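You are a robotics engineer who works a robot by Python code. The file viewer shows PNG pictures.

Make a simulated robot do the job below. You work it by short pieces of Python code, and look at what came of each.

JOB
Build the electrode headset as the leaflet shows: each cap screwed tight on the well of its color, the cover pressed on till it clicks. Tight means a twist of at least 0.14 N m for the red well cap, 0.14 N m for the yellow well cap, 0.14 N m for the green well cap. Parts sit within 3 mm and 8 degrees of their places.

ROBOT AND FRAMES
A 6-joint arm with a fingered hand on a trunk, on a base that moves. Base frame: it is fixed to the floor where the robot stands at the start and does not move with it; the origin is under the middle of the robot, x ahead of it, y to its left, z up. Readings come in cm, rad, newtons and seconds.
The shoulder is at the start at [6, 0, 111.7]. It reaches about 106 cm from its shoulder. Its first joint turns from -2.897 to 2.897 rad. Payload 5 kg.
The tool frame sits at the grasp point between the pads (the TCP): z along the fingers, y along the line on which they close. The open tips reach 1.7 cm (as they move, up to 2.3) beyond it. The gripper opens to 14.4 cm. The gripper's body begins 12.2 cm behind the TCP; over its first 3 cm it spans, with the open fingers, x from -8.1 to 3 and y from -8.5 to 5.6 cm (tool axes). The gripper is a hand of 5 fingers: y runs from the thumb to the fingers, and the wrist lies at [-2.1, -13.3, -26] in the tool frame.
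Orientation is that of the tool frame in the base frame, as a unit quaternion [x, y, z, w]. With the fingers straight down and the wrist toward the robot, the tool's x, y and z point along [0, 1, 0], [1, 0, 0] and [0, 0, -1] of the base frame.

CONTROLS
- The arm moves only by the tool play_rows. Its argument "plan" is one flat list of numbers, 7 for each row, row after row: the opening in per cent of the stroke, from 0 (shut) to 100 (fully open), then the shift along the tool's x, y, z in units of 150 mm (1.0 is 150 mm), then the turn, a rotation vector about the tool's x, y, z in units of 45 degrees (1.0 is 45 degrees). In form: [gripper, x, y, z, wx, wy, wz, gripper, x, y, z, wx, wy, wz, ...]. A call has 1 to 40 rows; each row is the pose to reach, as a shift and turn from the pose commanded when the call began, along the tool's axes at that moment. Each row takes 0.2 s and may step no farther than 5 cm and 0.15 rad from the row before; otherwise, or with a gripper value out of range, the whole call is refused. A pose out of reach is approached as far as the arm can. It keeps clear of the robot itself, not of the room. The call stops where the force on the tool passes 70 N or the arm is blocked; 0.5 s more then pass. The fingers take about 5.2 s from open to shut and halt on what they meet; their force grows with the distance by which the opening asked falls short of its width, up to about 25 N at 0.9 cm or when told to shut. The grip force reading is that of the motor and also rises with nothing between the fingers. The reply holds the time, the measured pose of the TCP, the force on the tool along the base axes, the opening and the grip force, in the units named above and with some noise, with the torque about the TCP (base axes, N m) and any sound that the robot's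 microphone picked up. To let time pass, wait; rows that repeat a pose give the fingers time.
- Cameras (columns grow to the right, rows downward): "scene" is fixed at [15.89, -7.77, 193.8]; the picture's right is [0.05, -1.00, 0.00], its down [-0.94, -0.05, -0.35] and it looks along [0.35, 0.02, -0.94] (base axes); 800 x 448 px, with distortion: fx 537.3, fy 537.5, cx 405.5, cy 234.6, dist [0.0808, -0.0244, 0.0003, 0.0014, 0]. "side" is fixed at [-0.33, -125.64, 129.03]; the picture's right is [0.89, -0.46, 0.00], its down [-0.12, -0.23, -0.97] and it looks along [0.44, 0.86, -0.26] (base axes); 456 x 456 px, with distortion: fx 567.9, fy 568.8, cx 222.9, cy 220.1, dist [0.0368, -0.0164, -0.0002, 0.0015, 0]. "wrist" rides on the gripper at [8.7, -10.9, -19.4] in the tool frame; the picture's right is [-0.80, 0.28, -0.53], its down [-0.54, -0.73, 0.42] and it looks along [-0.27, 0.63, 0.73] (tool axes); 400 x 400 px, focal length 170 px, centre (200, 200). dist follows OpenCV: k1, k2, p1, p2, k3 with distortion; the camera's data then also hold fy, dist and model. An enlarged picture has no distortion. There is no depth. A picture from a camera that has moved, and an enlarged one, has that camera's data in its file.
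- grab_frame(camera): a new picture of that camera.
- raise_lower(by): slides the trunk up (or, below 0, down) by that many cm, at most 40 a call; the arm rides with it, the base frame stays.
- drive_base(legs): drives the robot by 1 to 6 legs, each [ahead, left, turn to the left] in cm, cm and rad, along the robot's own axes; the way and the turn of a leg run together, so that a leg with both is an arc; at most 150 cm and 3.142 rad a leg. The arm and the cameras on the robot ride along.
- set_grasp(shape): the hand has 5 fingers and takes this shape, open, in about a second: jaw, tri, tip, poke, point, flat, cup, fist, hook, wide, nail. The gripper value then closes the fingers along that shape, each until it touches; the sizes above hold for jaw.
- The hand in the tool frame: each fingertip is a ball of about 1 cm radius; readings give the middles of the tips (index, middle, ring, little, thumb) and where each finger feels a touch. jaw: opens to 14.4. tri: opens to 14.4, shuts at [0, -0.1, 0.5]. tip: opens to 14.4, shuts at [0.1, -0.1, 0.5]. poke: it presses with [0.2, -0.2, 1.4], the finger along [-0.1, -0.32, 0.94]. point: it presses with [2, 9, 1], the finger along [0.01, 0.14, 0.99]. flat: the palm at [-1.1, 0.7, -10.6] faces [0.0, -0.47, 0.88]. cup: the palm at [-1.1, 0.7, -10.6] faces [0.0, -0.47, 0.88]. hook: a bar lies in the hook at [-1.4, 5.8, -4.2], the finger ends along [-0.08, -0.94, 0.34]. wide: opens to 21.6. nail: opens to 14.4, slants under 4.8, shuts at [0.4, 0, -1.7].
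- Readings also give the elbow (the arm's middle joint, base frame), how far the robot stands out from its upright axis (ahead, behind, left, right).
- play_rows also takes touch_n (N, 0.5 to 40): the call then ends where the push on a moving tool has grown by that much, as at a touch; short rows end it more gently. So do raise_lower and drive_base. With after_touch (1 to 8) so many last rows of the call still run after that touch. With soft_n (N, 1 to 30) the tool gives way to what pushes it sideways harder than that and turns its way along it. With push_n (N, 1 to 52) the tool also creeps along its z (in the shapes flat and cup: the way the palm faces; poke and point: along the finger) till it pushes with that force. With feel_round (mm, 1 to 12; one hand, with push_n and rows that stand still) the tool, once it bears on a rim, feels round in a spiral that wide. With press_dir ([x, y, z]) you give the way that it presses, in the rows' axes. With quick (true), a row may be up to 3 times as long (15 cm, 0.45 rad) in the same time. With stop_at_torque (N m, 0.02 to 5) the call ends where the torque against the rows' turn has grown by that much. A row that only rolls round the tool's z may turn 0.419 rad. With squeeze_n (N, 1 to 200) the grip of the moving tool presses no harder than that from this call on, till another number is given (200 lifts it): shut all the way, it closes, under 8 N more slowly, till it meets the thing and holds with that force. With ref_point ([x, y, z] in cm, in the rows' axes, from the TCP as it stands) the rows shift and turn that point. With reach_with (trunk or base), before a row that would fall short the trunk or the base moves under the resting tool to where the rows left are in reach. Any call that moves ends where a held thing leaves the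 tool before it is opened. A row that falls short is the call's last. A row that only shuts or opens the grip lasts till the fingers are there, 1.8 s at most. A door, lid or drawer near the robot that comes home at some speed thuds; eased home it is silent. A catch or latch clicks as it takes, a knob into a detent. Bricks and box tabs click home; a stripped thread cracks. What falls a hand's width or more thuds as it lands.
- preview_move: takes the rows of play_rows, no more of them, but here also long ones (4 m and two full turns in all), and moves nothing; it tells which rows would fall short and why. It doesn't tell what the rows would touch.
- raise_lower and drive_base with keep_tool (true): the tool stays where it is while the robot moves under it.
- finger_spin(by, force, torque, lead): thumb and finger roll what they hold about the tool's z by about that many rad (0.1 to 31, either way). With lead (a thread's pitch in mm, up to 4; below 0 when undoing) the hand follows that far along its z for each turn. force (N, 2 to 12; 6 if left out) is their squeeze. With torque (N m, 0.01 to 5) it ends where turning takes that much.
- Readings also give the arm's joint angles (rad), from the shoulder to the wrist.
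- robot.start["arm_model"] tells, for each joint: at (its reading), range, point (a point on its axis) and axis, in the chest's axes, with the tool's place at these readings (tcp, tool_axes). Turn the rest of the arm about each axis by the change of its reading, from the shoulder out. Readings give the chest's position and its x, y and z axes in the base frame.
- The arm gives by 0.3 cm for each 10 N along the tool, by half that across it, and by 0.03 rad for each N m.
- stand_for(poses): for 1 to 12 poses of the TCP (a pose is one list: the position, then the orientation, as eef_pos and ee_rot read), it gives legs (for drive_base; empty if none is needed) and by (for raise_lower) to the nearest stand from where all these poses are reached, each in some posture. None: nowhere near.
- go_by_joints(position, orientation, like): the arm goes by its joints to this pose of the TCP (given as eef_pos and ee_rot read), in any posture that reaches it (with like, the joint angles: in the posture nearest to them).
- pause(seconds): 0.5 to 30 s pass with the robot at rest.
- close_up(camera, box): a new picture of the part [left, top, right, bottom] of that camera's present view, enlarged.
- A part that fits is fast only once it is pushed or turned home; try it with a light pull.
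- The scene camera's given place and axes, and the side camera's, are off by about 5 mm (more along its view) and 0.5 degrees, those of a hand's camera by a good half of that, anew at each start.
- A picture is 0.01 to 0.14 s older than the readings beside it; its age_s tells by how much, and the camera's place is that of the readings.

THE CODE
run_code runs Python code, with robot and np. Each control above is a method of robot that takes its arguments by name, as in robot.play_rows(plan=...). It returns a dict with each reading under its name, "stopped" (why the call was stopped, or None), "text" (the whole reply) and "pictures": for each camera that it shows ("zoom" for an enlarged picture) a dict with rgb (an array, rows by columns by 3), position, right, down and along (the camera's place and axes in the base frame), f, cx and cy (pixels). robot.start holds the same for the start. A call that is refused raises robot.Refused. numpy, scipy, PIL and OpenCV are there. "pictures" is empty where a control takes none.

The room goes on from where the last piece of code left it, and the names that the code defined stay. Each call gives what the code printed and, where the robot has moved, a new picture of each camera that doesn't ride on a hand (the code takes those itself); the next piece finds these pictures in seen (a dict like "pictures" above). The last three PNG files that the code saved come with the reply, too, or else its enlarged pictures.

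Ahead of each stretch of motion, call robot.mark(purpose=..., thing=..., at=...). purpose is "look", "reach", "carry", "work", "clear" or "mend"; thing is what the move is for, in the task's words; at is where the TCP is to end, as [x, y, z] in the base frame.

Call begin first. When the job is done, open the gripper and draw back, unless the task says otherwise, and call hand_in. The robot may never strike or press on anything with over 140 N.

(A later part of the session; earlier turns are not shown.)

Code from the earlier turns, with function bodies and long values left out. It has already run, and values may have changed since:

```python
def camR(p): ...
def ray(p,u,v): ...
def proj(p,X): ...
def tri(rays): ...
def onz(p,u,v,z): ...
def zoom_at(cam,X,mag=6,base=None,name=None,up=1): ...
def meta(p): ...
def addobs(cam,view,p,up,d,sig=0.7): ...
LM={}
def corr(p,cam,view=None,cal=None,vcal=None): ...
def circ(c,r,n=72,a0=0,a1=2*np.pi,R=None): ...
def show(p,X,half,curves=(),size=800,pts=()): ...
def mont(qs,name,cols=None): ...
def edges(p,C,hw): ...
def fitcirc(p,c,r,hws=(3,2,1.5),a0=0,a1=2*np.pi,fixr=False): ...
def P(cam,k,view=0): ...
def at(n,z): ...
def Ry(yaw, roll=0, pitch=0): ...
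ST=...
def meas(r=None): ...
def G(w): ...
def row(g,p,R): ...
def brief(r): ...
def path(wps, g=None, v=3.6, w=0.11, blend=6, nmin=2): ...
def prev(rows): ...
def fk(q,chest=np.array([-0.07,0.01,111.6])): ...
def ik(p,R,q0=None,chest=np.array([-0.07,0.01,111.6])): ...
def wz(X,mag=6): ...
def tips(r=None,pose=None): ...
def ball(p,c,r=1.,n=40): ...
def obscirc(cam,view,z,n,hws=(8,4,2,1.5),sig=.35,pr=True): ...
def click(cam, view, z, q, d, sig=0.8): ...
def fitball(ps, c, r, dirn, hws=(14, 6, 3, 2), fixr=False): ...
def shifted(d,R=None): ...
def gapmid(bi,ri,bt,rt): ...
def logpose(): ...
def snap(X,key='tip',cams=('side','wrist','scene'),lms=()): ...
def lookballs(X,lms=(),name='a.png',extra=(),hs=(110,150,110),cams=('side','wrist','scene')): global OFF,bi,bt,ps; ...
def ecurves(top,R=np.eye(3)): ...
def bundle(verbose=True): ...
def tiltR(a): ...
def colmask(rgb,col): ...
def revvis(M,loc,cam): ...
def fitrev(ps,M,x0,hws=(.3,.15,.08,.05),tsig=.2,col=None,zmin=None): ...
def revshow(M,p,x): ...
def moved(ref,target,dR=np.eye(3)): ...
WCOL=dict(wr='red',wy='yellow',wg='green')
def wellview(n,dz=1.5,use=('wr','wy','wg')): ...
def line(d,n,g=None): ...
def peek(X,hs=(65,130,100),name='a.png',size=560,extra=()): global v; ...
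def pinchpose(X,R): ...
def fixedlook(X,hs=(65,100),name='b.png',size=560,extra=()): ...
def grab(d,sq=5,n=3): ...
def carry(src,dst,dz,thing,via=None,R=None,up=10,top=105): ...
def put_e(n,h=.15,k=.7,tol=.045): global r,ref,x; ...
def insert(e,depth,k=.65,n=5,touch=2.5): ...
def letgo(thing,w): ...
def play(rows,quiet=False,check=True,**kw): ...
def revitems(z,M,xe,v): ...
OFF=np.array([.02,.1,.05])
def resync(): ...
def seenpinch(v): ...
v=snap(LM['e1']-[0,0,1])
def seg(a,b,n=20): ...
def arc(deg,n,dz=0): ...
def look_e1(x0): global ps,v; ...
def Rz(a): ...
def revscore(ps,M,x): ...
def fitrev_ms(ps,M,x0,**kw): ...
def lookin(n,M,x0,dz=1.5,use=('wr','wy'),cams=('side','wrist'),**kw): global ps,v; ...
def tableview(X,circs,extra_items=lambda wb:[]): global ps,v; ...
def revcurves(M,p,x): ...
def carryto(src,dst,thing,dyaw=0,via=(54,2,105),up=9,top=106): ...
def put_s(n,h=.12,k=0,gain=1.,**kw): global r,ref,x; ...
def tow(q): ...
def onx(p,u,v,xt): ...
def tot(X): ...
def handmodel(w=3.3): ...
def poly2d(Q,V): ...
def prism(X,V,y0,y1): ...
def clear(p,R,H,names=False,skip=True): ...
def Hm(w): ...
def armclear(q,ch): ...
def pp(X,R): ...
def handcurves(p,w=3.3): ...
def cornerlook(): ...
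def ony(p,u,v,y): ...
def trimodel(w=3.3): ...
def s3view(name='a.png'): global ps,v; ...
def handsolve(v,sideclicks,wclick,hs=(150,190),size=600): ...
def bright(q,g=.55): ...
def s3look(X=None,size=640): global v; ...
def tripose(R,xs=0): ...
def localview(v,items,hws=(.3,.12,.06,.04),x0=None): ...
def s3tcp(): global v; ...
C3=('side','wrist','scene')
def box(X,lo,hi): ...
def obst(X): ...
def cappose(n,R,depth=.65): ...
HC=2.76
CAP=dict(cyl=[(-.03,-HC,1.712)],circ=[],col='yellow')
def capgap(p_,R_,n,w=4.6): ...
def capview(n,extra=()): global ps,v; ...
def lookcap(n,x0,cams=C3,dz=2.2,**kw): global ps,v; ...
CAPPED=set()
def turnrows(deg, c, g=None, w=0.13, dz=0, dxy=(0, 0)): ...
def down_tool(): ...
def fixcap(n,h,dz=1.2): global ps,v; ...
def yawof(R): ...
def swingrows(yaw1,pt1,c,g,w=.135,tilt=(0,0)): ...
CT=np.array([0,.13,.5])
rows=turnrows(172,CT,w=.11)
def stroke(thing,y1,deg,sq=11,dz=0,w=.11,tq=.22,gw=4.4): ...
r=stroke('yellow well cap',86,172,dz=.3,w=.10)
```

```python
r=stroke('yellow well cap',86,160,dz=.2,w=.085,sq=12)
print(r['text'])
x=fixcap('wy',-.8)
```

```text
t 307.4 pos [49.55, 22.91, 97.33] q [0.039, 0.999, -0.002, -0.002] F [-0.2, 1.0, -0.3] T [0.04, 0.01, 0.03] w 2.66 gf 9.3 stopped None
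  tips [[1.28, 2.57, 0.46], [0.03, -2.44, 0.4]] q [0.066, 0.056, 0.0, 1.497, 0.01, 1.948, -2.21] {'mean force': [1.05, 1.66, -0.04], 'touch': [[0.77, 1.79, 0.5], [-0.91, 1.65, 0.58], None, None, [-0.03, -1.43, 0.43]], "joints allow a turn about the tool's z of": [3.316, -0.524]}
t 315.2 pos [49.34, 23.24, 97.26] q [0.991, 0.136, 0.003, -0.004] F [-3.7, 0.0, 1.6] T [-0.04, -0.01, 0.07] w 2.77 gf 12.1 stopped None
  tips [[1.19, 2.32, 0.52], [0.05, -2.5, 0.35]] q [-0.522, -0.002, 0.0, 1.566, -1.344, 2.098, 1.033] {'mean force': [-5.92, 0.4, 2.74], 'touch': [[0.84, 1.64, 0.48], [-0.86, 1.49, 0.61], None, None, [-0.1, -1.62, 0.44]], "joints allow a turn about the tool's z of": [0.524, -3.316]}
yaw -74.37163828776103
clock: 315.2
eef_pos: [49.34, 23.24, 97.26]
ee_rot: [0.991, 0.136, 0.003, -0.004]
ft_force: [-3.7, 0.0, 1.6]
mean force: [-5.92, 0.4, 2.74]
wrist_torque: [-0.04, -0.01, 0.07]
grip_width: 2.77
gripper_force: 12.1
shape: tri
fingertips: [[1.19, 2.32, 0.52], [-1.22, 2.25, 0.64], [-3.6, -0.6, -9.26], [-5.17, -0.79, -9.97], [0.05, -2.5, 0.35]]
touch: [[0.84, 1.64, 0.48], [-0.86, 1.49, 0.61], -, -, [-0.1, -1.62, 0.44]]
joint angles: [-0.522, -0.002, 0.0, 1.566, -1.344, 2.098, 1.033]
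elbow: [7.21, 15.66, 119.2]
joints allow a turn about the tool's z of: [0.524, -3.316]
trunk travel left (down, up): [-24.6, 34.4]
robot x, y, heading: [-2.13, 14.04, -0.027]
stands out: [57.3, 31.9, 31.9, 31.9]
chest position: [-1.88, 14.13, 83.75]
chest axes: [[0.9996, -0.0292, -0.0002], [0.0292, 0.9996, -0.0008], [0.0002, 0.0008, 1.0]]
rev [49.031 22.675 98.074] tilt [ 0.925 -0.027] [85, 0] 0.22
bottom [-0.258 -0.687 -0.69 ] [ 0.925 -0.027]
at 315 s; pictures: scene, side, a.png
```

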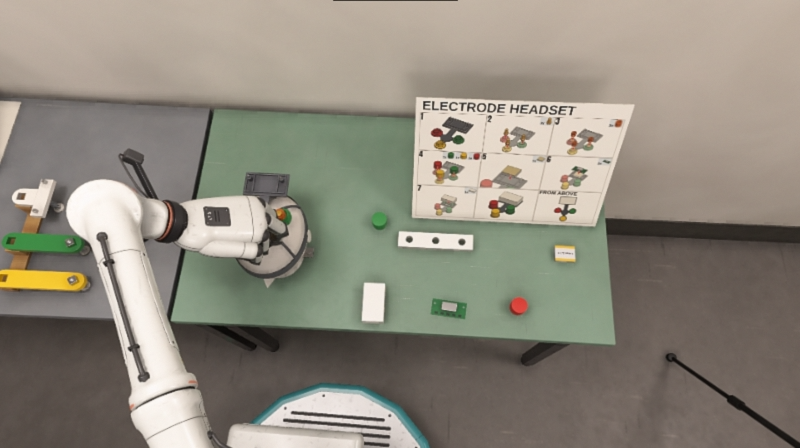

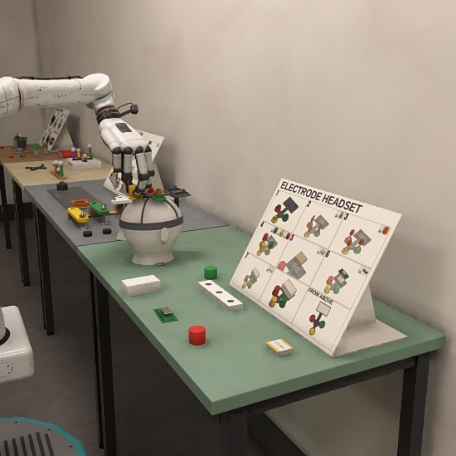

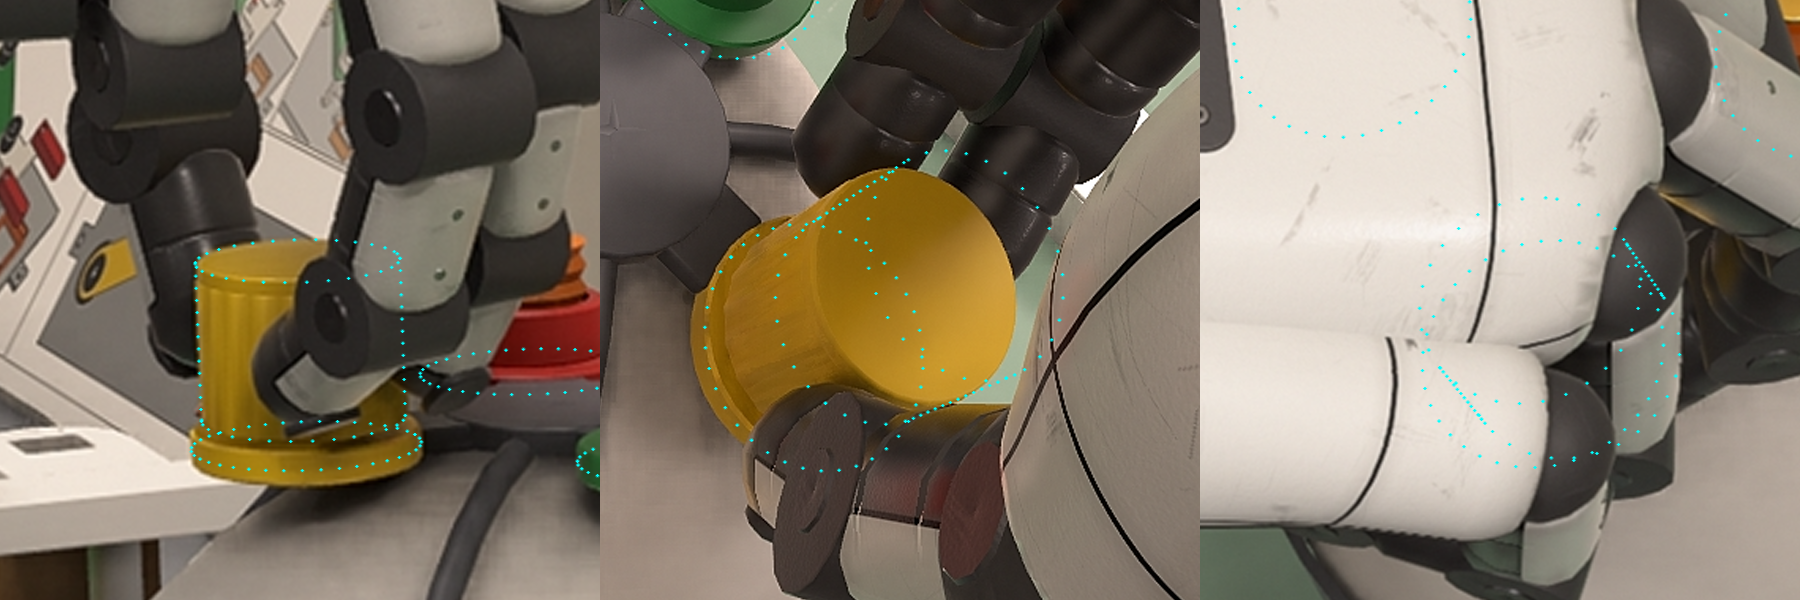

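```python
rows=turnrows(28,CT,w=.06,dxy=(-.06,0)); prev(rows)
robot.mark(purpose='work',thing='yellow well cap',at=list(rows[-1][1]))
r=play(rows+[rows[-1]]*2,stop_at_torque=.17); brief(r); print(yawof(meas()[1]))
def caph(n,h):
    x=fixcap(n,h); c=np.array(P('side','tip',v)['position']); d=x[:3]-c; t=(LM[n][:2]-c[:2])@d[:2]/(d[:2]@d[:2]); hh=c[2]+t*d[2]-HC-LM[n][2]; print('height on axis',round(hh,3)); return hh
caph('wy',-.85)
```

```text
every row is in reach
fingertips at the last pose, as now bent (base frame): [[50.2, 20.7, 96.5], [47.9, 21.3, 96.4], [46.0, 24.5, 106.3], [44.5, 25.0, 107.0], [50.1, 25.6, 96.6]]
t 318.0 pos [49.43, 23.34, 97.1] q [0.994, -0.108, 0.006, 0.001] F [-4.2, 0.7, 2.2] T [-0.03, 0.0, 0.01] w 2.77 gf 12.2 stopped None
  tips [[1.17, 2.45, 0.46], [0.14, -2.42, 0.47]] q [-0.49, 0.187, 0.0, 1.347, -1.623, 2.621, 1.045] {'mean force': [-4.81, 0.45, 1.82], 'touch': [[0.77, 1.71, 0.52], [-0.88, 1.52, 0.56], None, None, [0.1, -1.54, 0.44]], "joints allow a turn about the tool's z of": [0.175, -3.84]}
t 318.0 pos [49.43, 23.34, 97.1] q [0.994, -0.108, 0.006, 0.001] F [-4.2, 0.7, 2.2] T [-0.03, 0.0, 0.01] w 2.77 gf 12.2 stopped None
  tips [[1.17, 2.45, 0.46], [0.14, -2.42, 0.47]] q [-0.49, 0.187, 0.0, 1.347, -1.623, 2.621, 1.045] {'mean force': [-4.81, 0.45, 1.82], 'touch': [[0.77, 1.71, 0.52], [-0.88, 1.52, 0.56], None, None, [0.1, -1.54, 0.44]], "joints allow a turn about the tool's z of": [0.175, -3.84]}
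-102.40194199225817
rev [49.365 23.489 97.689] tilt [-0.41   0.135] [28, 6] 0.19
bottom [ 0.068  0.063 -1.075] [-0.41   0.135]
height on axis -1.055
at 318 s; pictures: scene, side, a.png
```

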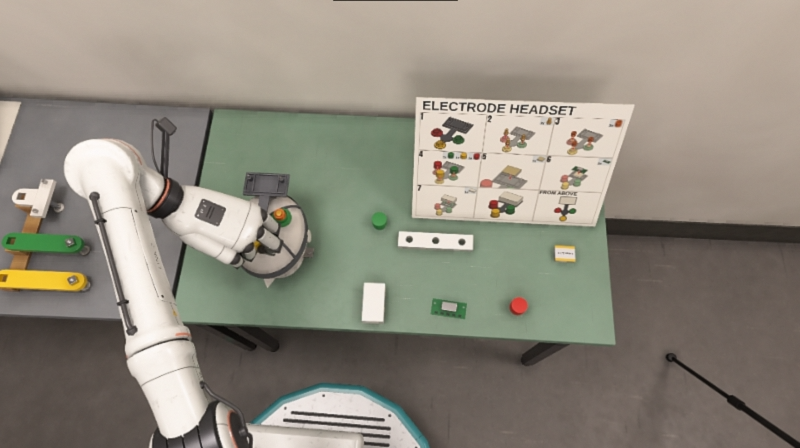

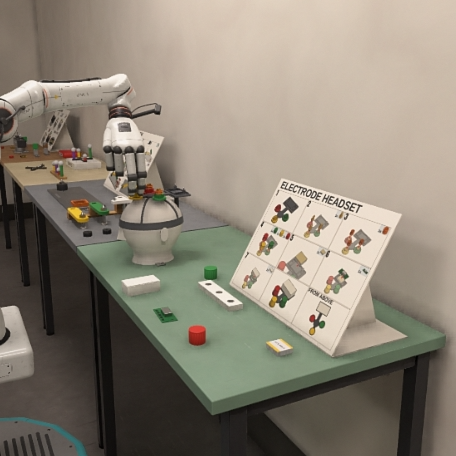

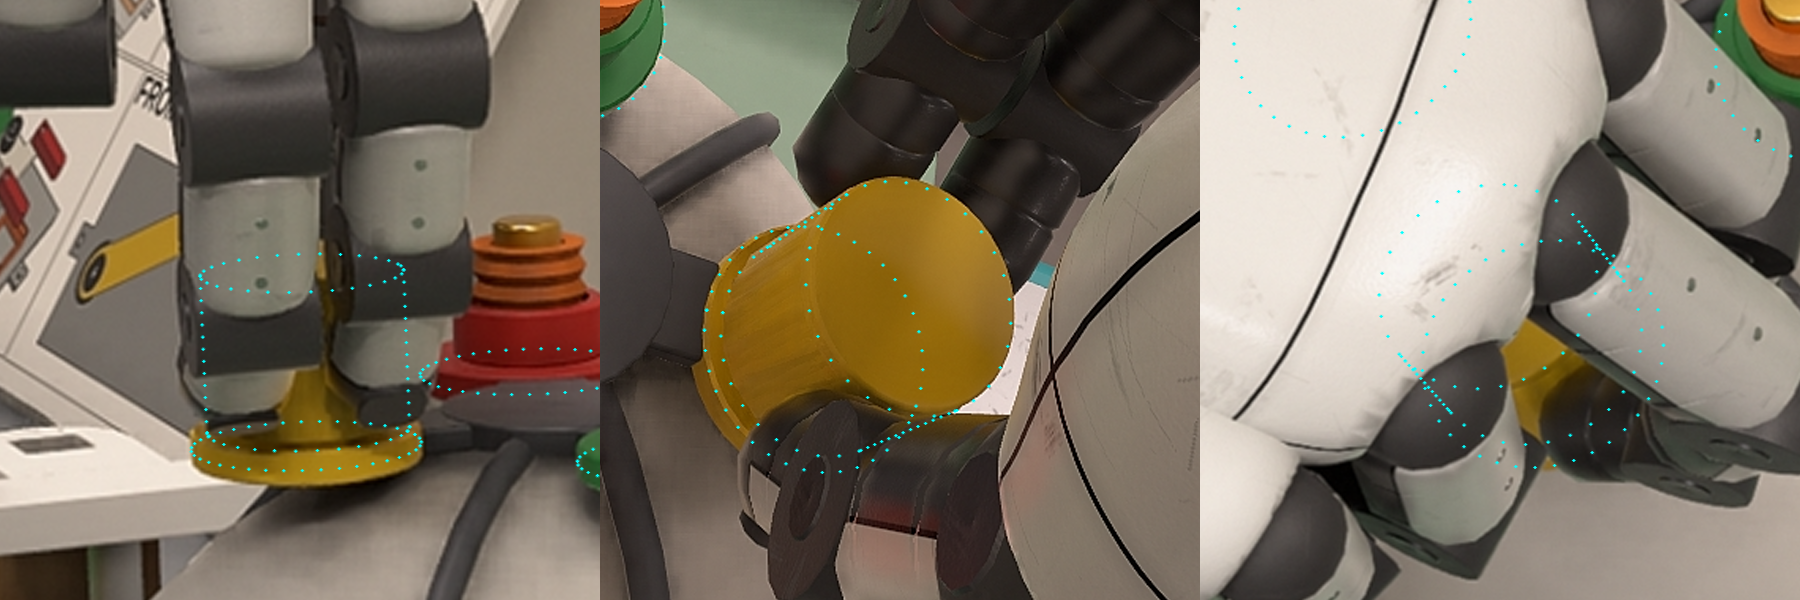

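```python
r=stroke('yellow well cap',72,150,dz=.25,w=.08,sq=12)
print(r['text'])
caph('wy',-.9)
```

```text
t 326.5 pos [49.38, 22.99, 97.31] q [0.157, 0.988, 0.0, 0.001] F [0.3, 0.1, 0.3] T [0.07, 0.0, 0.04] w 2.62 gf 8.4 stopped None
  tips [[1.15, 2.35, 0.56], [0.0, -2.37, 0.42]] q [0.07, -0.045, 0.0, 1.609, 0.101, 1.737, -1.929] {'mean force': [0.02, -0.11, -0.1], 'touch': [[0.68, 1.71, 0.61], [-1.07, 1.59, 0.67], None, None, [0.08, -1.48, 0.34]], "joints allow a turn about the tool's z of": [3.142, -0.698]}
t 334.0 pos [49.4, 23.26, 97.11] q [0.994, 0.107, 0.0, 0.0] F [2.6, 1.1, 2.4] T [0.07, 0.03, 0.03] w 2.51 gf 12.1 stopped None
  tips [[1.24, 2.32, 0.51], [0.0, -2.37, 0.42]] q [-0.527, 0.031, 0.0, 1.531, -1.391, 2.176, 1.033] {'mean force': [1.88, 1.65, 3.9], 'touch': [[0.83, 1.8, 0.47], [-0.88, 1.61, 0.48], None, None, [0.15, -1.47, 0.32]], "joints allow a turn about the tool's z of": [0.524, -3.316]}
yaw -77.71200847165875
clock: 334.0
eef_pos: [49.4, 23.26, 97.11]
ee_rot: [0.994, 0.107, 0.0, 0.0]
ft_force: [2.6, 1.1, 2.4]
mean force: [1.88, 1.65, 3.9]
wrist_torque: [0.07, 0.03, 0.03]
grip_width: 2.51
gripper_force: 12.1
shape: tri
fingertips: [[1.24, 2.32, 0.51], [-1.2, 2.28, 0.46], [-3.44, -0.58, -9.32], [-5.3, -0.74, -9.96], [0.0, -2.37, 0.42]]
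touch: [[0.83, 1.8, 0.47], [-0.88, 1.61, 0.48], -, -, [0.15, -1.47, 0.32]]
joint angles: [-0.527, 0.031, 0.0, 1.531, -1.391, 2.176, 1.033]
elbow: [8.16, 16.16, 118.95]
joints allow a turn about the tool's z of: [0.524, -3.316]
trunk travel left (down, up): [-24.6, 34.4]
robot x, y, heading: [-2.13, 14.04, -0.027]
stands out: [58.4, 31.9, 31.9, 31.9]
chest position: [-1.84, 14.14, 83.75]
chest axes: [[0.9996, -0.0292, -0.0007], [0.0292, 0.9996, -0.0009], [0.0007, 0.0009, 1.0]]
rev [48.014 19.466 98.628] tilt [1.115 0.593] [83, 0] 0.25
bottom [-1.305 -3.887 -0.136] [1.115 0.593]
height on axis -0.962
at 334 s; pictures: scene, side, a.png
```

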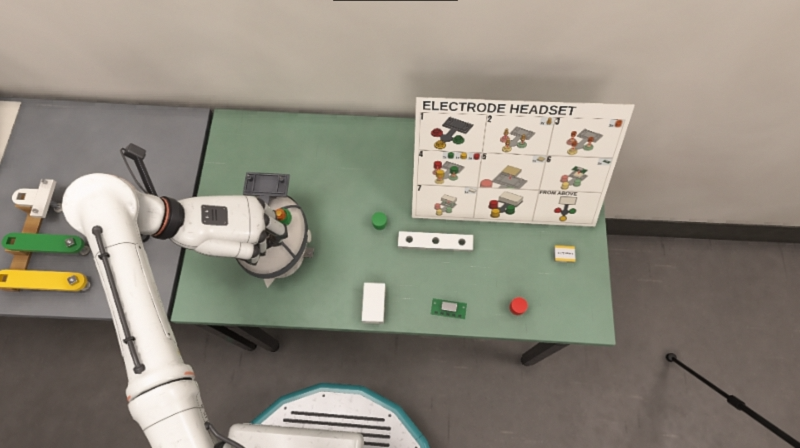

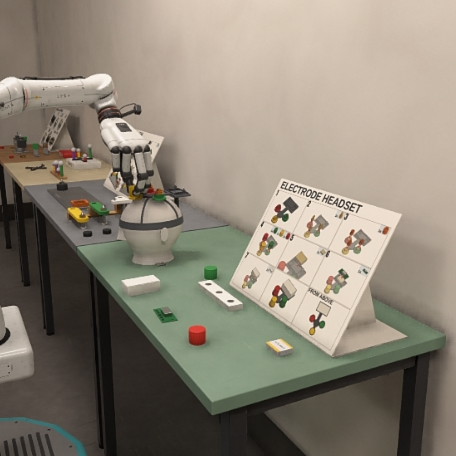

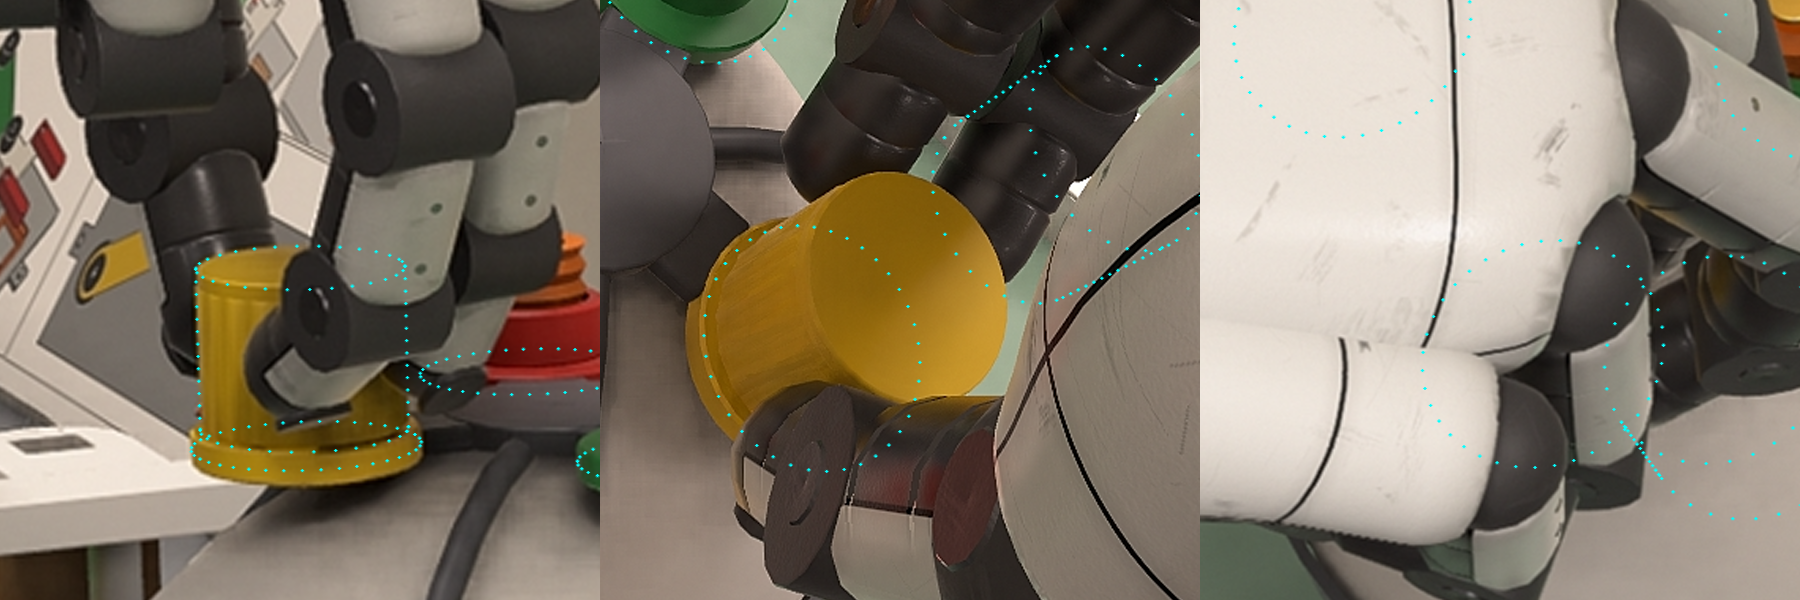

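```python
r=stroke('yellow well cap',50,145,dz=.2,w=.075,sq=12)
print(r['text'])
caph('wy',-1)
```

```text
t 342.0 pos [49.34, 22.98, 97.26] q [0.343, 0.939, -0.002, -0.002] F [-0.6, -0.6, 0.0] T [-0.04, -0.01, -0.02] w 2.57 gf 11.4 stopped None
  tips [[1.29, 2.3, 0.62], [0.0, -2.37, 0.42]] q [0.035, -0.18, 0.0, 1.744, 0.127, 1.438, -1.443] {'mean force': [-0.16, 0.53, 0.38], 'touch': [[0.91, 1.68, 0.56], [-0.81, 1.68, 0.48], None, None, [0.0, -1.55, 0.42]], "joints allow a turn about the tool's z of": [2.793, -1.222]}
t 345.4 pos [49.3, 23.15, 97.24] q [0.68, 0.733, 0.0, -0.002] F [-1.1, 0.7, 1.6] T [0.03, 0.01, 0.18] w 2.58 gf 12.2 stopped stopped in row 13: the torque grew by the amount asked; the commanded pose is now the measured one
  tips [[1.26, 2.21, 0.51], [-0.15, -2.31, 0.35]] q [-0.211, -0.342, 0.0, 1.888, -0.377, 1.121, -0.173] {'touch': [[0.91, 1.53, 0.52], [-0.96, 1.61, 0.45], None, None, [0.03, -1.49, 0.36]], "joints allow a turn about the tool's z of": [1.92, -1.92], 'stopped in row 13': 'the torque grew by the amount asked; the commanded pose is now the measured one'}
yaw 4.296183158463833
clock: 345.4
eef_pos: [49.3, 23.15, 97.24]
ee_rot: [0.68, 0.733, 0.0, -0.002]
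ft_force: [-1.1, 0.7, 1.6]
wrist_torque: [0.03, 0.01, 0.18]
grip_width: 2.58
gripper_force: 12.2
shape: tri
fingertips: [[1.26, 2.21, 0.51], [-1.27, 2.33, 0.48], [-3.5, -0.62, -9.31], [-5.21, -0.8, -9.98], [-0.15, -2.31, 0.35]]
touch: [[0.91, 1.53, 0.52], [-0.96, 1.61, 0.45], -, -, [0.03, -1.49, 0.36]]
joint angles: [-0.211, -0.342, 0.0, 1.888, -0.377, 1.121, -0.173]
elbow: [-4.34, 12.55, 118.13]
joints allow a turn about the tool's z of: [1.92, -1.92]
trunk travel left (down, up): [-24.6, 34.4]
robot x, y, heading: [-2.13, 14.04, -0.027]
stands out: [59.1, 31.9, 31.9, 31.9]
chest position: [-1.89, 14.12, 83.75]
chest axes: [[0.9996, -0.0291, -0.0001], [0.0291, 0.9996, -0.0006], [0.0001, 0.0006, 1.0]]
stopped in row 13: the torque grew by the amount asked; the commanded pose is now the measured one
rev [49.234 23.175 97.849] tilt [ 1.226 -0.083] [96, 15] 0.24
bottom [-0.052 -0.172 -0.915] [ 1.226 -0.083]
height on axis -0.963
at 345 s; pictures: scene, side, a.png
```

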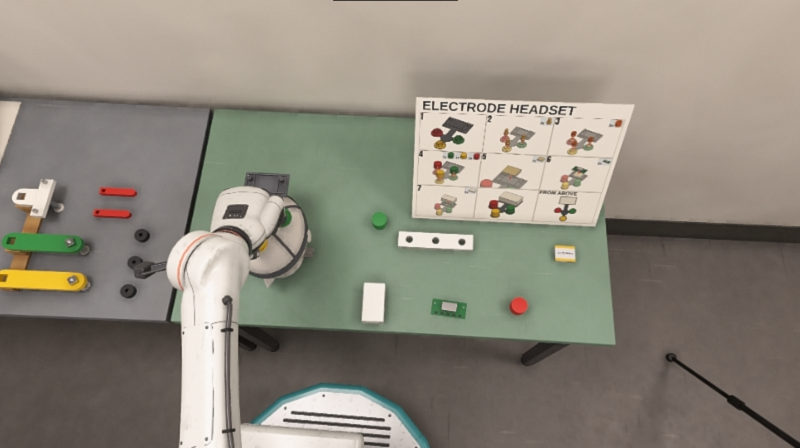

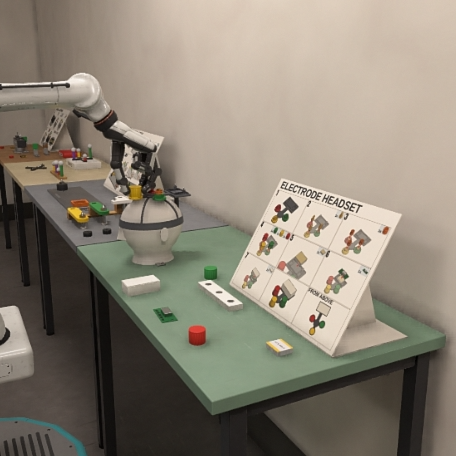

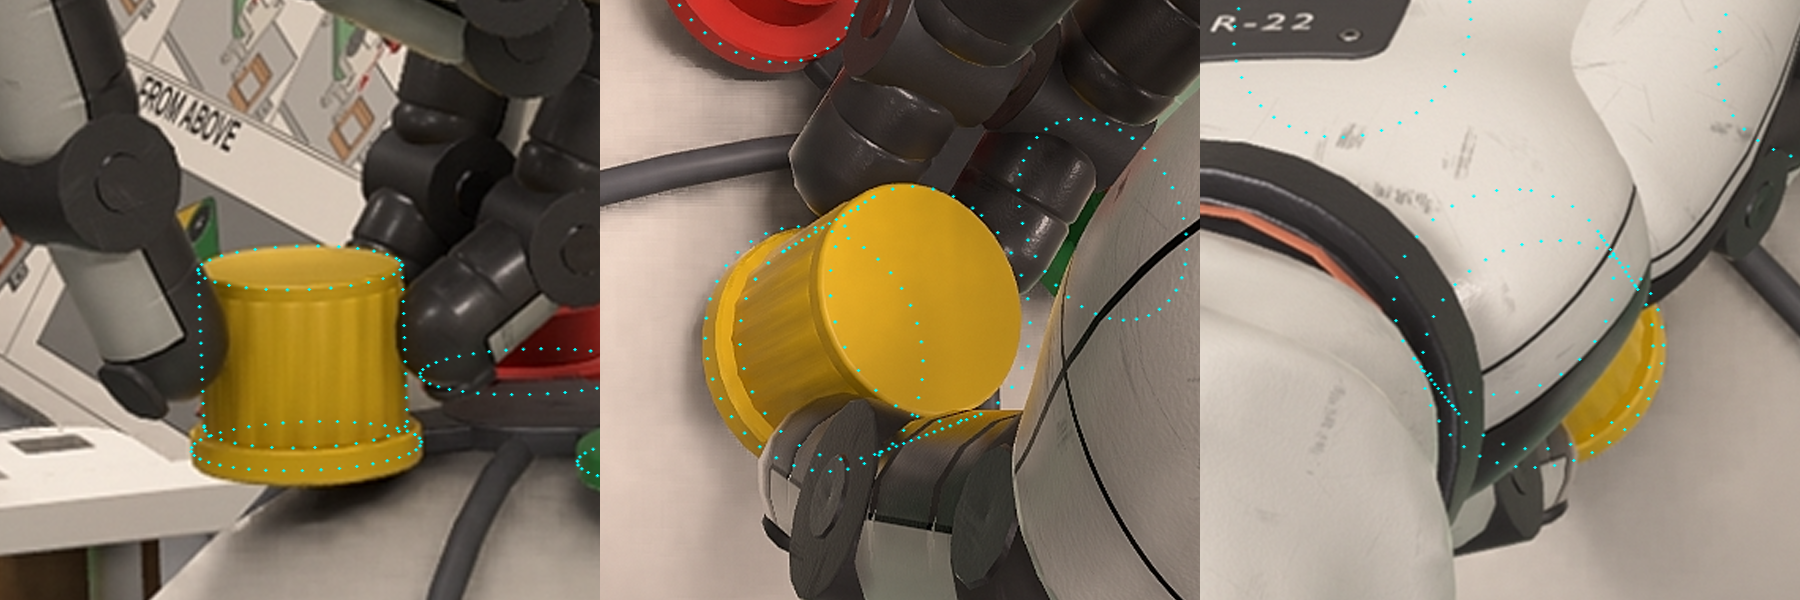

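```python
g_=robot.grab_frame(camera='wrist'); print([k for k in g_]); print(g_['text'][:600])
ts=[]
if 'wrist_torque' in g_:
    for i in range(12): ts.append(robot.grab_frame(camera='wrist')['wrist_torque'])
    print(np.array(ts)[:,2],np.mean(ts,0))
```

```text
['stopped', 'text', 'taken', 'pictures']
taken
at 345 s; pictures: none, as the robot has not moved
```

```python
r=robot.pause(seconds=.5); print(r['wrist_torque'])
CH=np.array(r['chest position'])+[0,0,28]
for yw in (0,20,35,50):
    p_,R_=cappose('cr',Ry(yw),.85); print(yw,clear(p_,R_,trimodel(5.6),True))
resync()
R_=Ry(30); TP,_=cappose('cr',R_,.85)
rows=[(G(4.4),ST['p'],ST['R'])]+path([(ST['p']+[0,0,8],ST['R']),(np.array([47,0,103.]),Ry(15)),(TP+[0,0,9],R_),(TP-OFF+[0,0,.9],R_)],g=G(4.4),blend=8)
rows=[(G(4.4) if i<5 else G(5.6),p,R) for i,(g,p,R) in enumerate(rows)]
print(len(rows)); prev(rows)
print([clear(p,R,trimodel(5.6)) for g,p,R in rows])
```

```text
[0.04, 0.02, 0.25]
0 {'wall': (39.54, 'mid'), 'leaf': (13.03, 'mid'), 'wedge': (13.88, 'mid'), 'foot': (9.0, 'thumb'), 'table': (4.08, 'mid'), 'tray': (38.83, 'cam'), 'head': (39.38, 'cam')}
20 {'wall': (39.5, 'mid'), 'leaf': (12.98, 'mid'), 'wedge': (13.83, 'mid'), 'foot': (9.0, 'thumb'), 'table': (4.08, 'mid'), 'tray': (42.84, 'palm'), 'head': (39.63, 'idx')}
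35 {'wall': (40.03, 'mid'), 'leaf': (13.42, 'mid'), 'wedge': (14.27, 'mid'), 'foot': (9.0, 'thumb'), 'table': (4.08, 'mid'), 'tray': (42.27, 'palm'), 'head': (38.63, 'idx')}
50 {'wall': (39.47, 'little'), 'leaf': (14.22, 'mid'), 'wedge': (15.07, 'mid'), 'foot': (9.0, 'thumb'), 'table': (4.08, 'mid'), 'tray': (41.84, 'idx'), 'head': (37.98, 'idx')}
25
every row is in reach
fingertips at the last pose, as now bent (base frame): [[44.6, -27.9, 78.3], [45.8, -30.1, 78.4], [44.4, -33.5, 88.2], [45.0, -35.0, 88.9], [41.2, -31.2, 78.5]]
[-2.44, -1.73, 0.01, 2.67, 4.78, 5.13, 4.81, 5.38, 7.44, 9.0, 9.0, 9.0, 9.0, 9.0, 9.0, 9.0, 9.0, 9.0, 9.0, 9.0, 9.0, 9.0, 6.9, 5.46, 4.93]
at 346 s; pictures: scene, side
```

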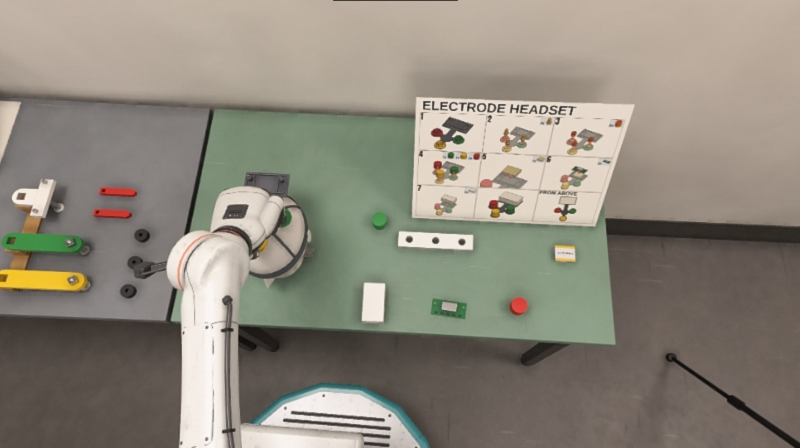

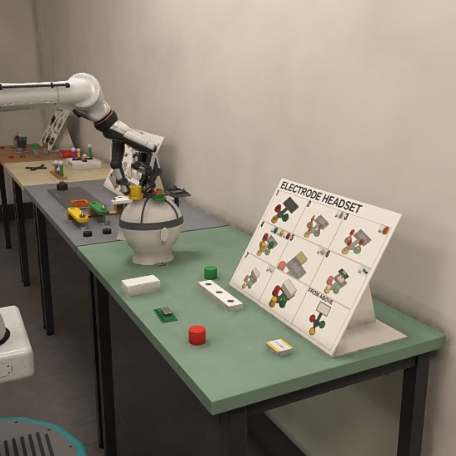

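```python
CAPPED.add('wy')
letgo('yellow well cap',4.4)
robot.mark(purpose='reach',thing='red well cap',at=list(TP))
r=play(rows[1:]+[rows[-1]])
ptcp=capview('cr'); print(TP-ptcp)
```

```text
t 354.0 pos [43.22, -30.06, 78.9] q [0.502, 0.865, 0.002, 0.001] F [-0.3, -0.1, 0.8] T [-0.01, 0.0, 0.03] w 5.33 gf 0.1 stopped None
  tips [[1.2, 3.84, 0.63], [-0.03, -3.86, 0.42]] q [1.045, 0.468, 0.0, 1.408, 0.194, 1.604, -2.255] {"joints allow a turn about the tool's z of": [1.222, -0.698]}
view [-0.058  0.026  0.041] [0.025 0.006 0.009] [59, 17, 26, 19] 0.57
[ 0.217 -0.021 -0.401]
at 354 s; pictures: scene, side, a.png
```

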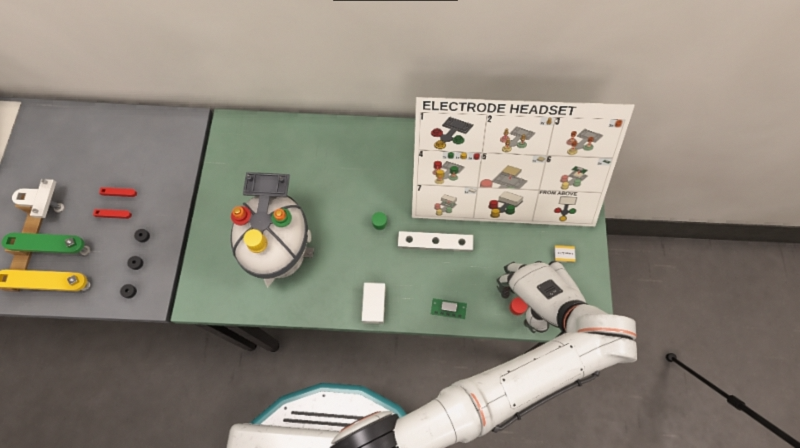

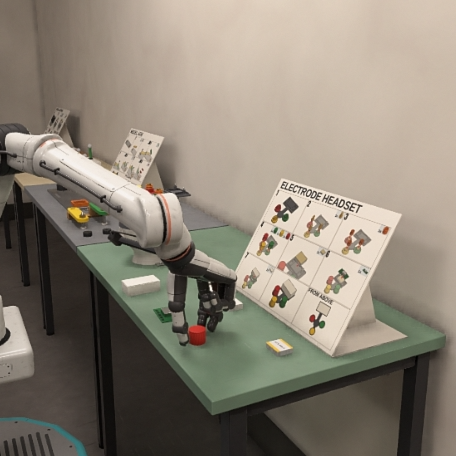

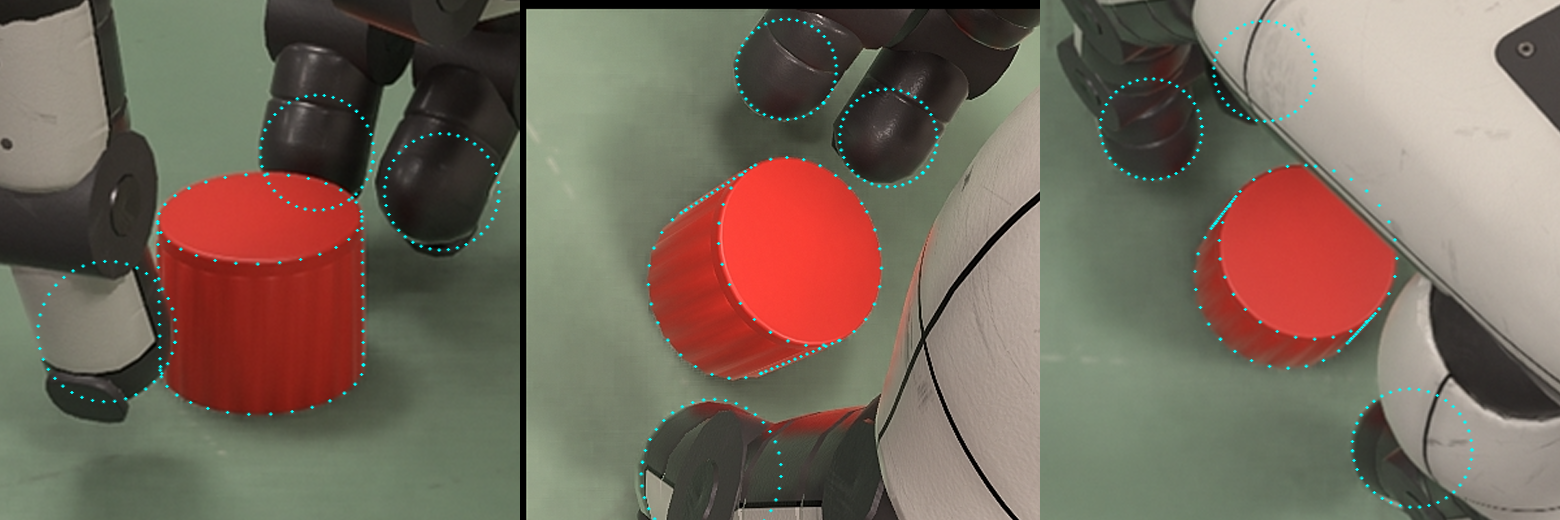

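```python
robot.mark(purpose='reach',thing='red well cap',at=list(TP))
r=grab((TP-ptcp)*.9,sq=7,n=4)
M=dict(CAP,col='red'); v=snap(LM['cr']-[0,0,.8]); ps=[P(c,'tip',v) for c in('side','scene')]
xc=fitrev_ms(ps,M,np.r_[LM['cr'],0,0]); print(xc[:3]-LM['cr'])
mont([show(P(c,'tip',v),LM['cr']-[0,0,.8],h,revshow(M,P(c,'tip',v),xc),520) for c,h in zip(C3,(130,200,140))],'a.png')
zs=fixedlook(np.array([55,23.4,96.]),hs=(190,330),size=800,extra=[circ(LM[k]-[0,0,1.33],1.945,40) for k in WCOL]+[circ(LM[k],.18,8) for k in('pinH','pinL')])
```

```text
t 356.6 pos [43.34, -30.06, 78.42] q [0.502, 0.865, 0.002, 0.001] F [0.3, -0.3, -1.0] T [0.0, 0.0, -0.05] w 2.57 gf 5.0 stopped None
  tips [[1.31, 2.15, 0.6], [-0.01, -2.62, 0.35]] q [1.042, 0.473, 0.0, 1.412, 0.201, 1.593, -2.253] {'mean force': [0.09, -0.08, -0.06], 'touch': [[0.74, 1.39, 0.61], [-1.04, 1.56, 0.54], None, None, [0.01, -1.73, 0.46]], "joints allow a turn about the tool's z of": [1.222, -0.698]}
rev [ 43.345 -30.034  78.822] tilt [-1.225 -0.675] [94, 66] 0.26
[-0.049 -0.035  0.056]
at 357 s; pictures: scene, side, a.png, b.png
```

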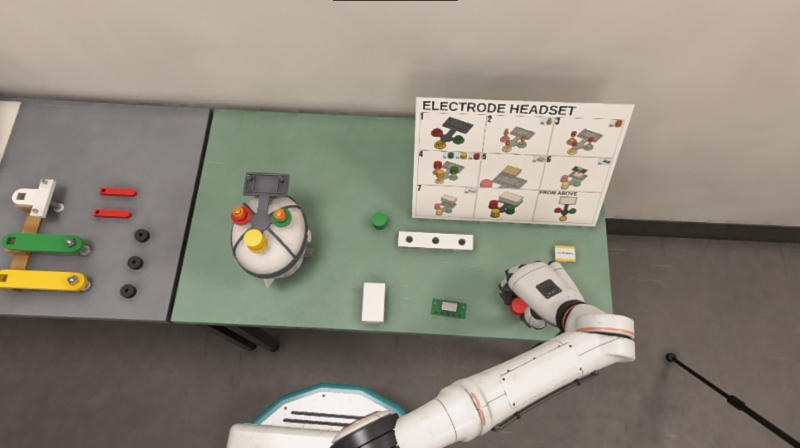

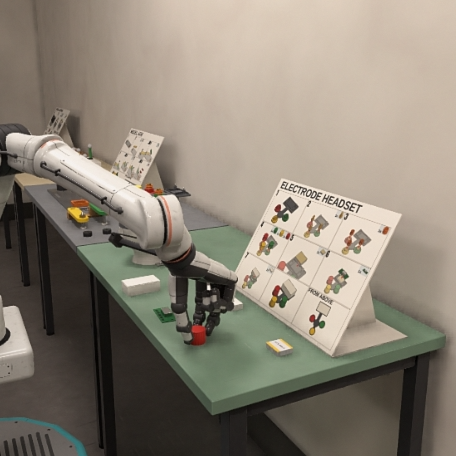

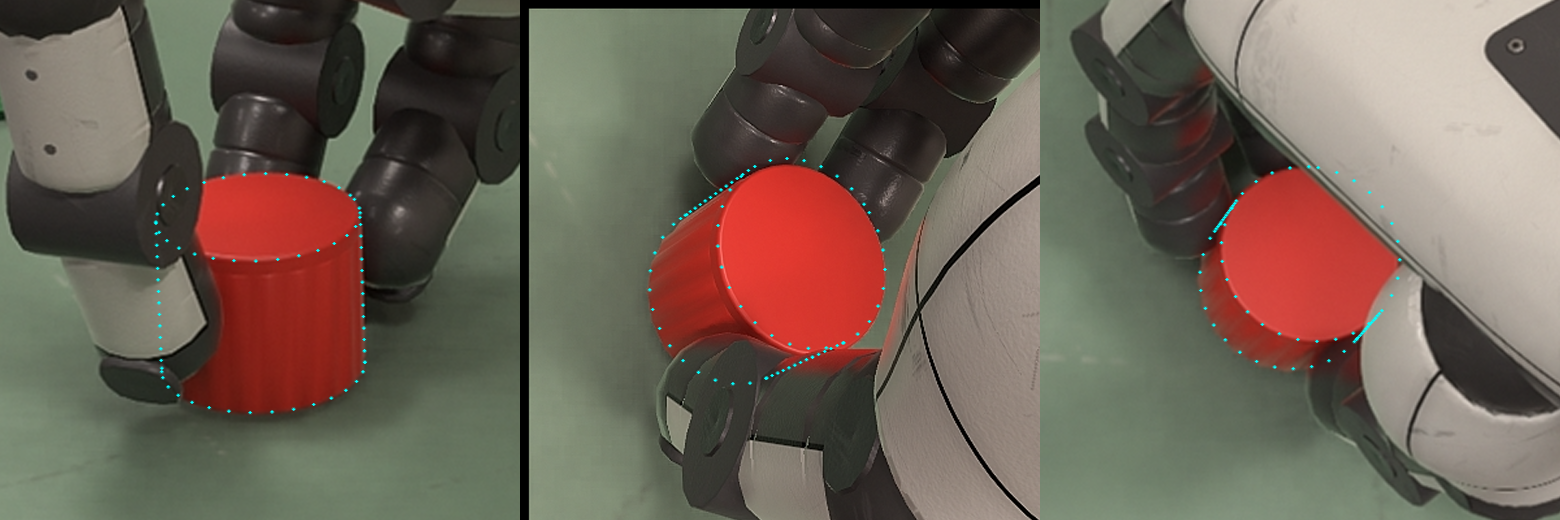

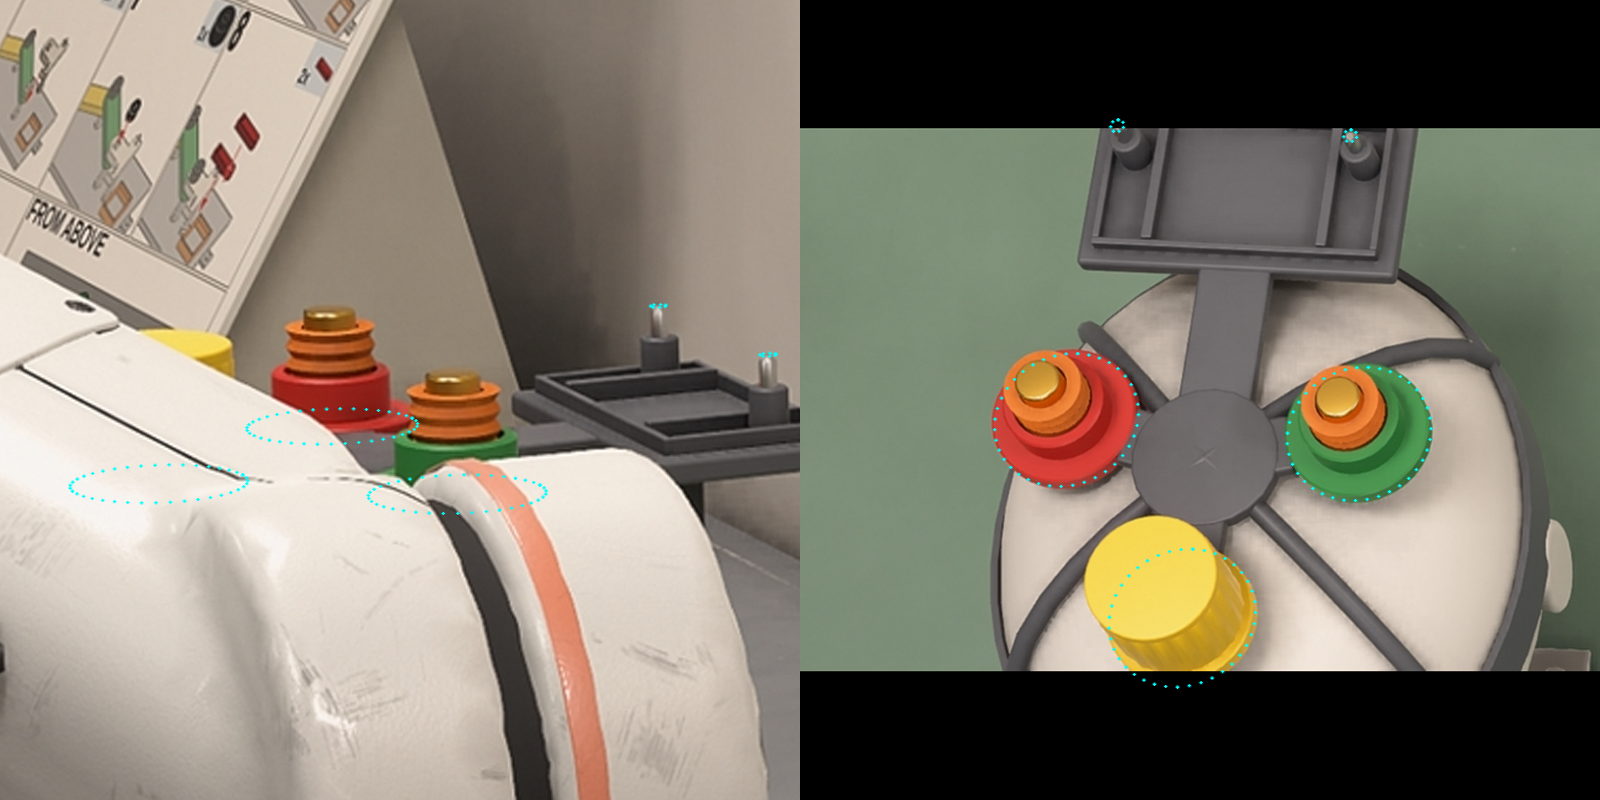

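```python
resync()
src=ST['p']+OFF+ST['R']@np.array([0,-.05,.5])+[0,0,.85-HC]
dst=LM['wr']+[0,0,1.8]
tgt=moved(src,dst,Rz(78))
rows=path([moved(src,src+[0,0,8]),moved(src,np.array([50,2,102.]),Rz(39)),moved(src,np.r_[dst[:2],103.],Rz(78)),tgt],blend=8)
print(len(rows),[clear(p,R,trimodel(3),) for g,p,R in rows]); 
robot.mark(purpose='carry',thing='red well cap',at=list(tgt[0]))
r=play(rows+[rows[-1]])
x=lookcap('wr',np.r_[dst+[0,0,HC],0,0])
ref=x[:3]-tiltR(x[3:])@np.array([0,0,HC]); print(ref-LM['wr'],np.degrees(x[3:]))
```

```text
25 [4.82, 6.54, 9.0, 9.0, 9.0, 9.0, 9.0, 9.0, 9.0, 9.0, 9.0, 9.0, 9.0, 9.0, 9.0, 7.72, 5.81, 5.17, 5.31, 5.22, 5.35, 4.23, 2.2, 0.78, 0.25]
t 362.7 pos [54.98, 27.24, 100.37] q [-0.152, 0.988, 0.004, -0.002] F [-0.3, 0.4, -0.5] T [-0.03, -0.05, -0.02] w 2.52 gf 7.2 stopped None
  tips [[1.24, 2.16, 0.64], [-0.01, -2.62, 0.35]] q [-0.045, 0.403, 0.0, 0.977, -0.272, 2.438, -2.621] {'touch': [[0.7, 1.34, 0.63], [-1.01, 1.52, 0.51], None, None, [-0.02, -1.75, 0.32]], "joints allow a turn about the tool's z of": [3.491, -0.175]}
view [ 0.156 -0.206  0.008] [0.048 0.014 0.049] [32, 50, 19, 33] 0.23
rev [ 54.989  27.402 100.528] tilt [ 0.495 -0.338] [51, 28, 15] 0.25
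[0.21  0.044 1.764] [ 0.495 -0.338]
at 363 s; pictures: scene, side, a.png
```

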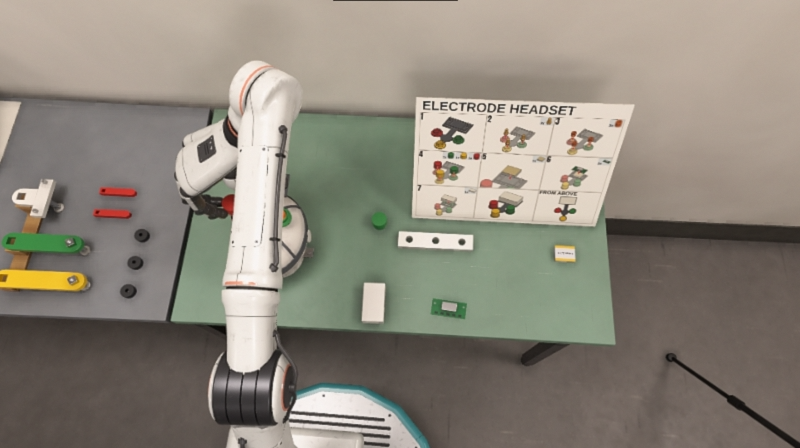

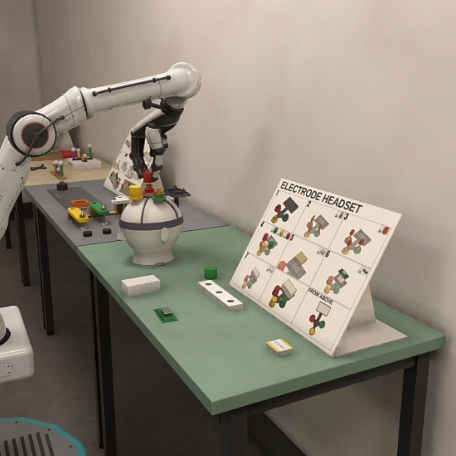

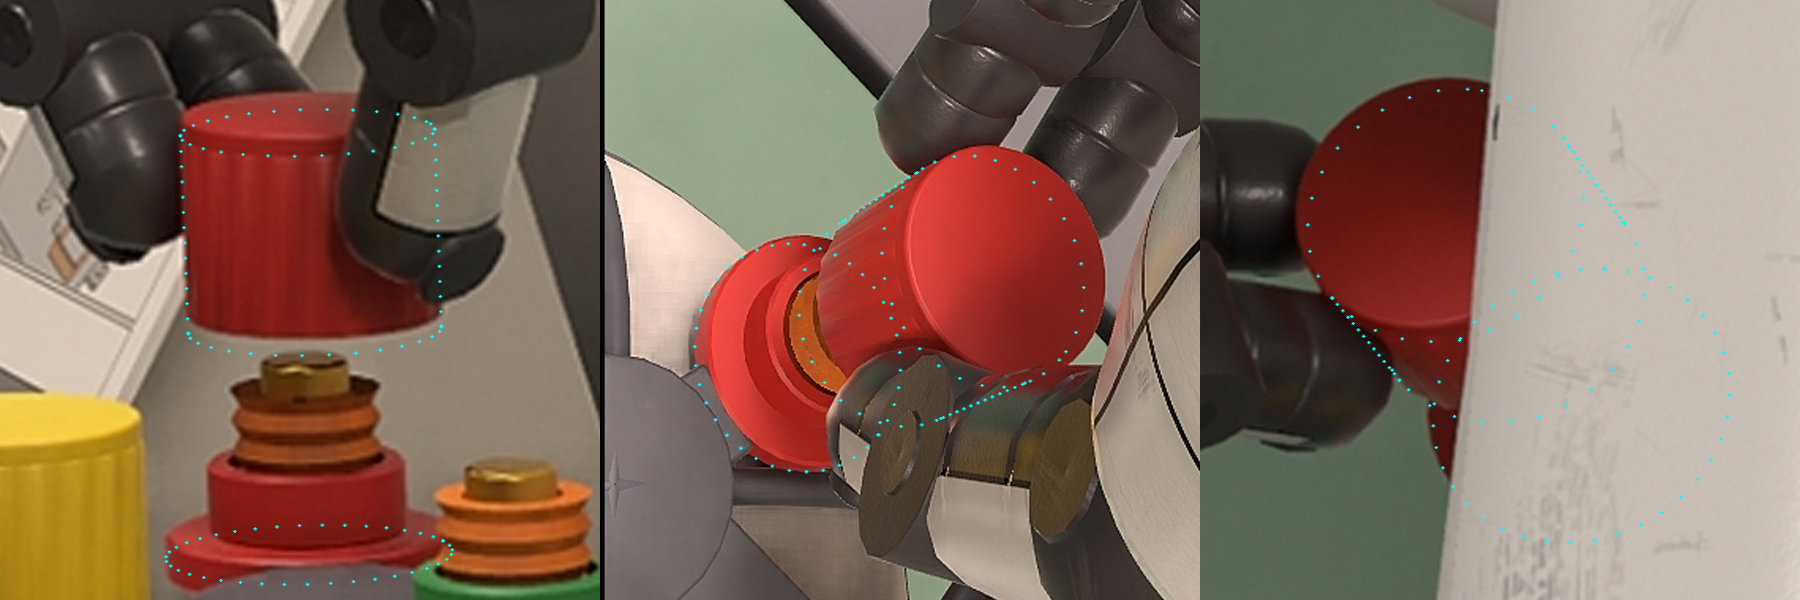

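```python
x=lookcap('wr',np.r_[x[:3]+[0,0,.25],0,0])
ref=x[:3]-tiltR(x[3:])@np.array([0,0,HC]); print(ref-LM['wr'],np.degrees(x[3:]))
```

```text
view [ 0.156 -0.205  0.008] [0.049 0.016 0.05 ] [32, 50, 20, 33] 0.23
rev [ 55.038  27.487 100.742] tilt [1.301 0.378] [91, 41, 46] 0.25
[0.224 0.168 1.978] [1.301 0.378]
at 363 s; pictures: a.png
```

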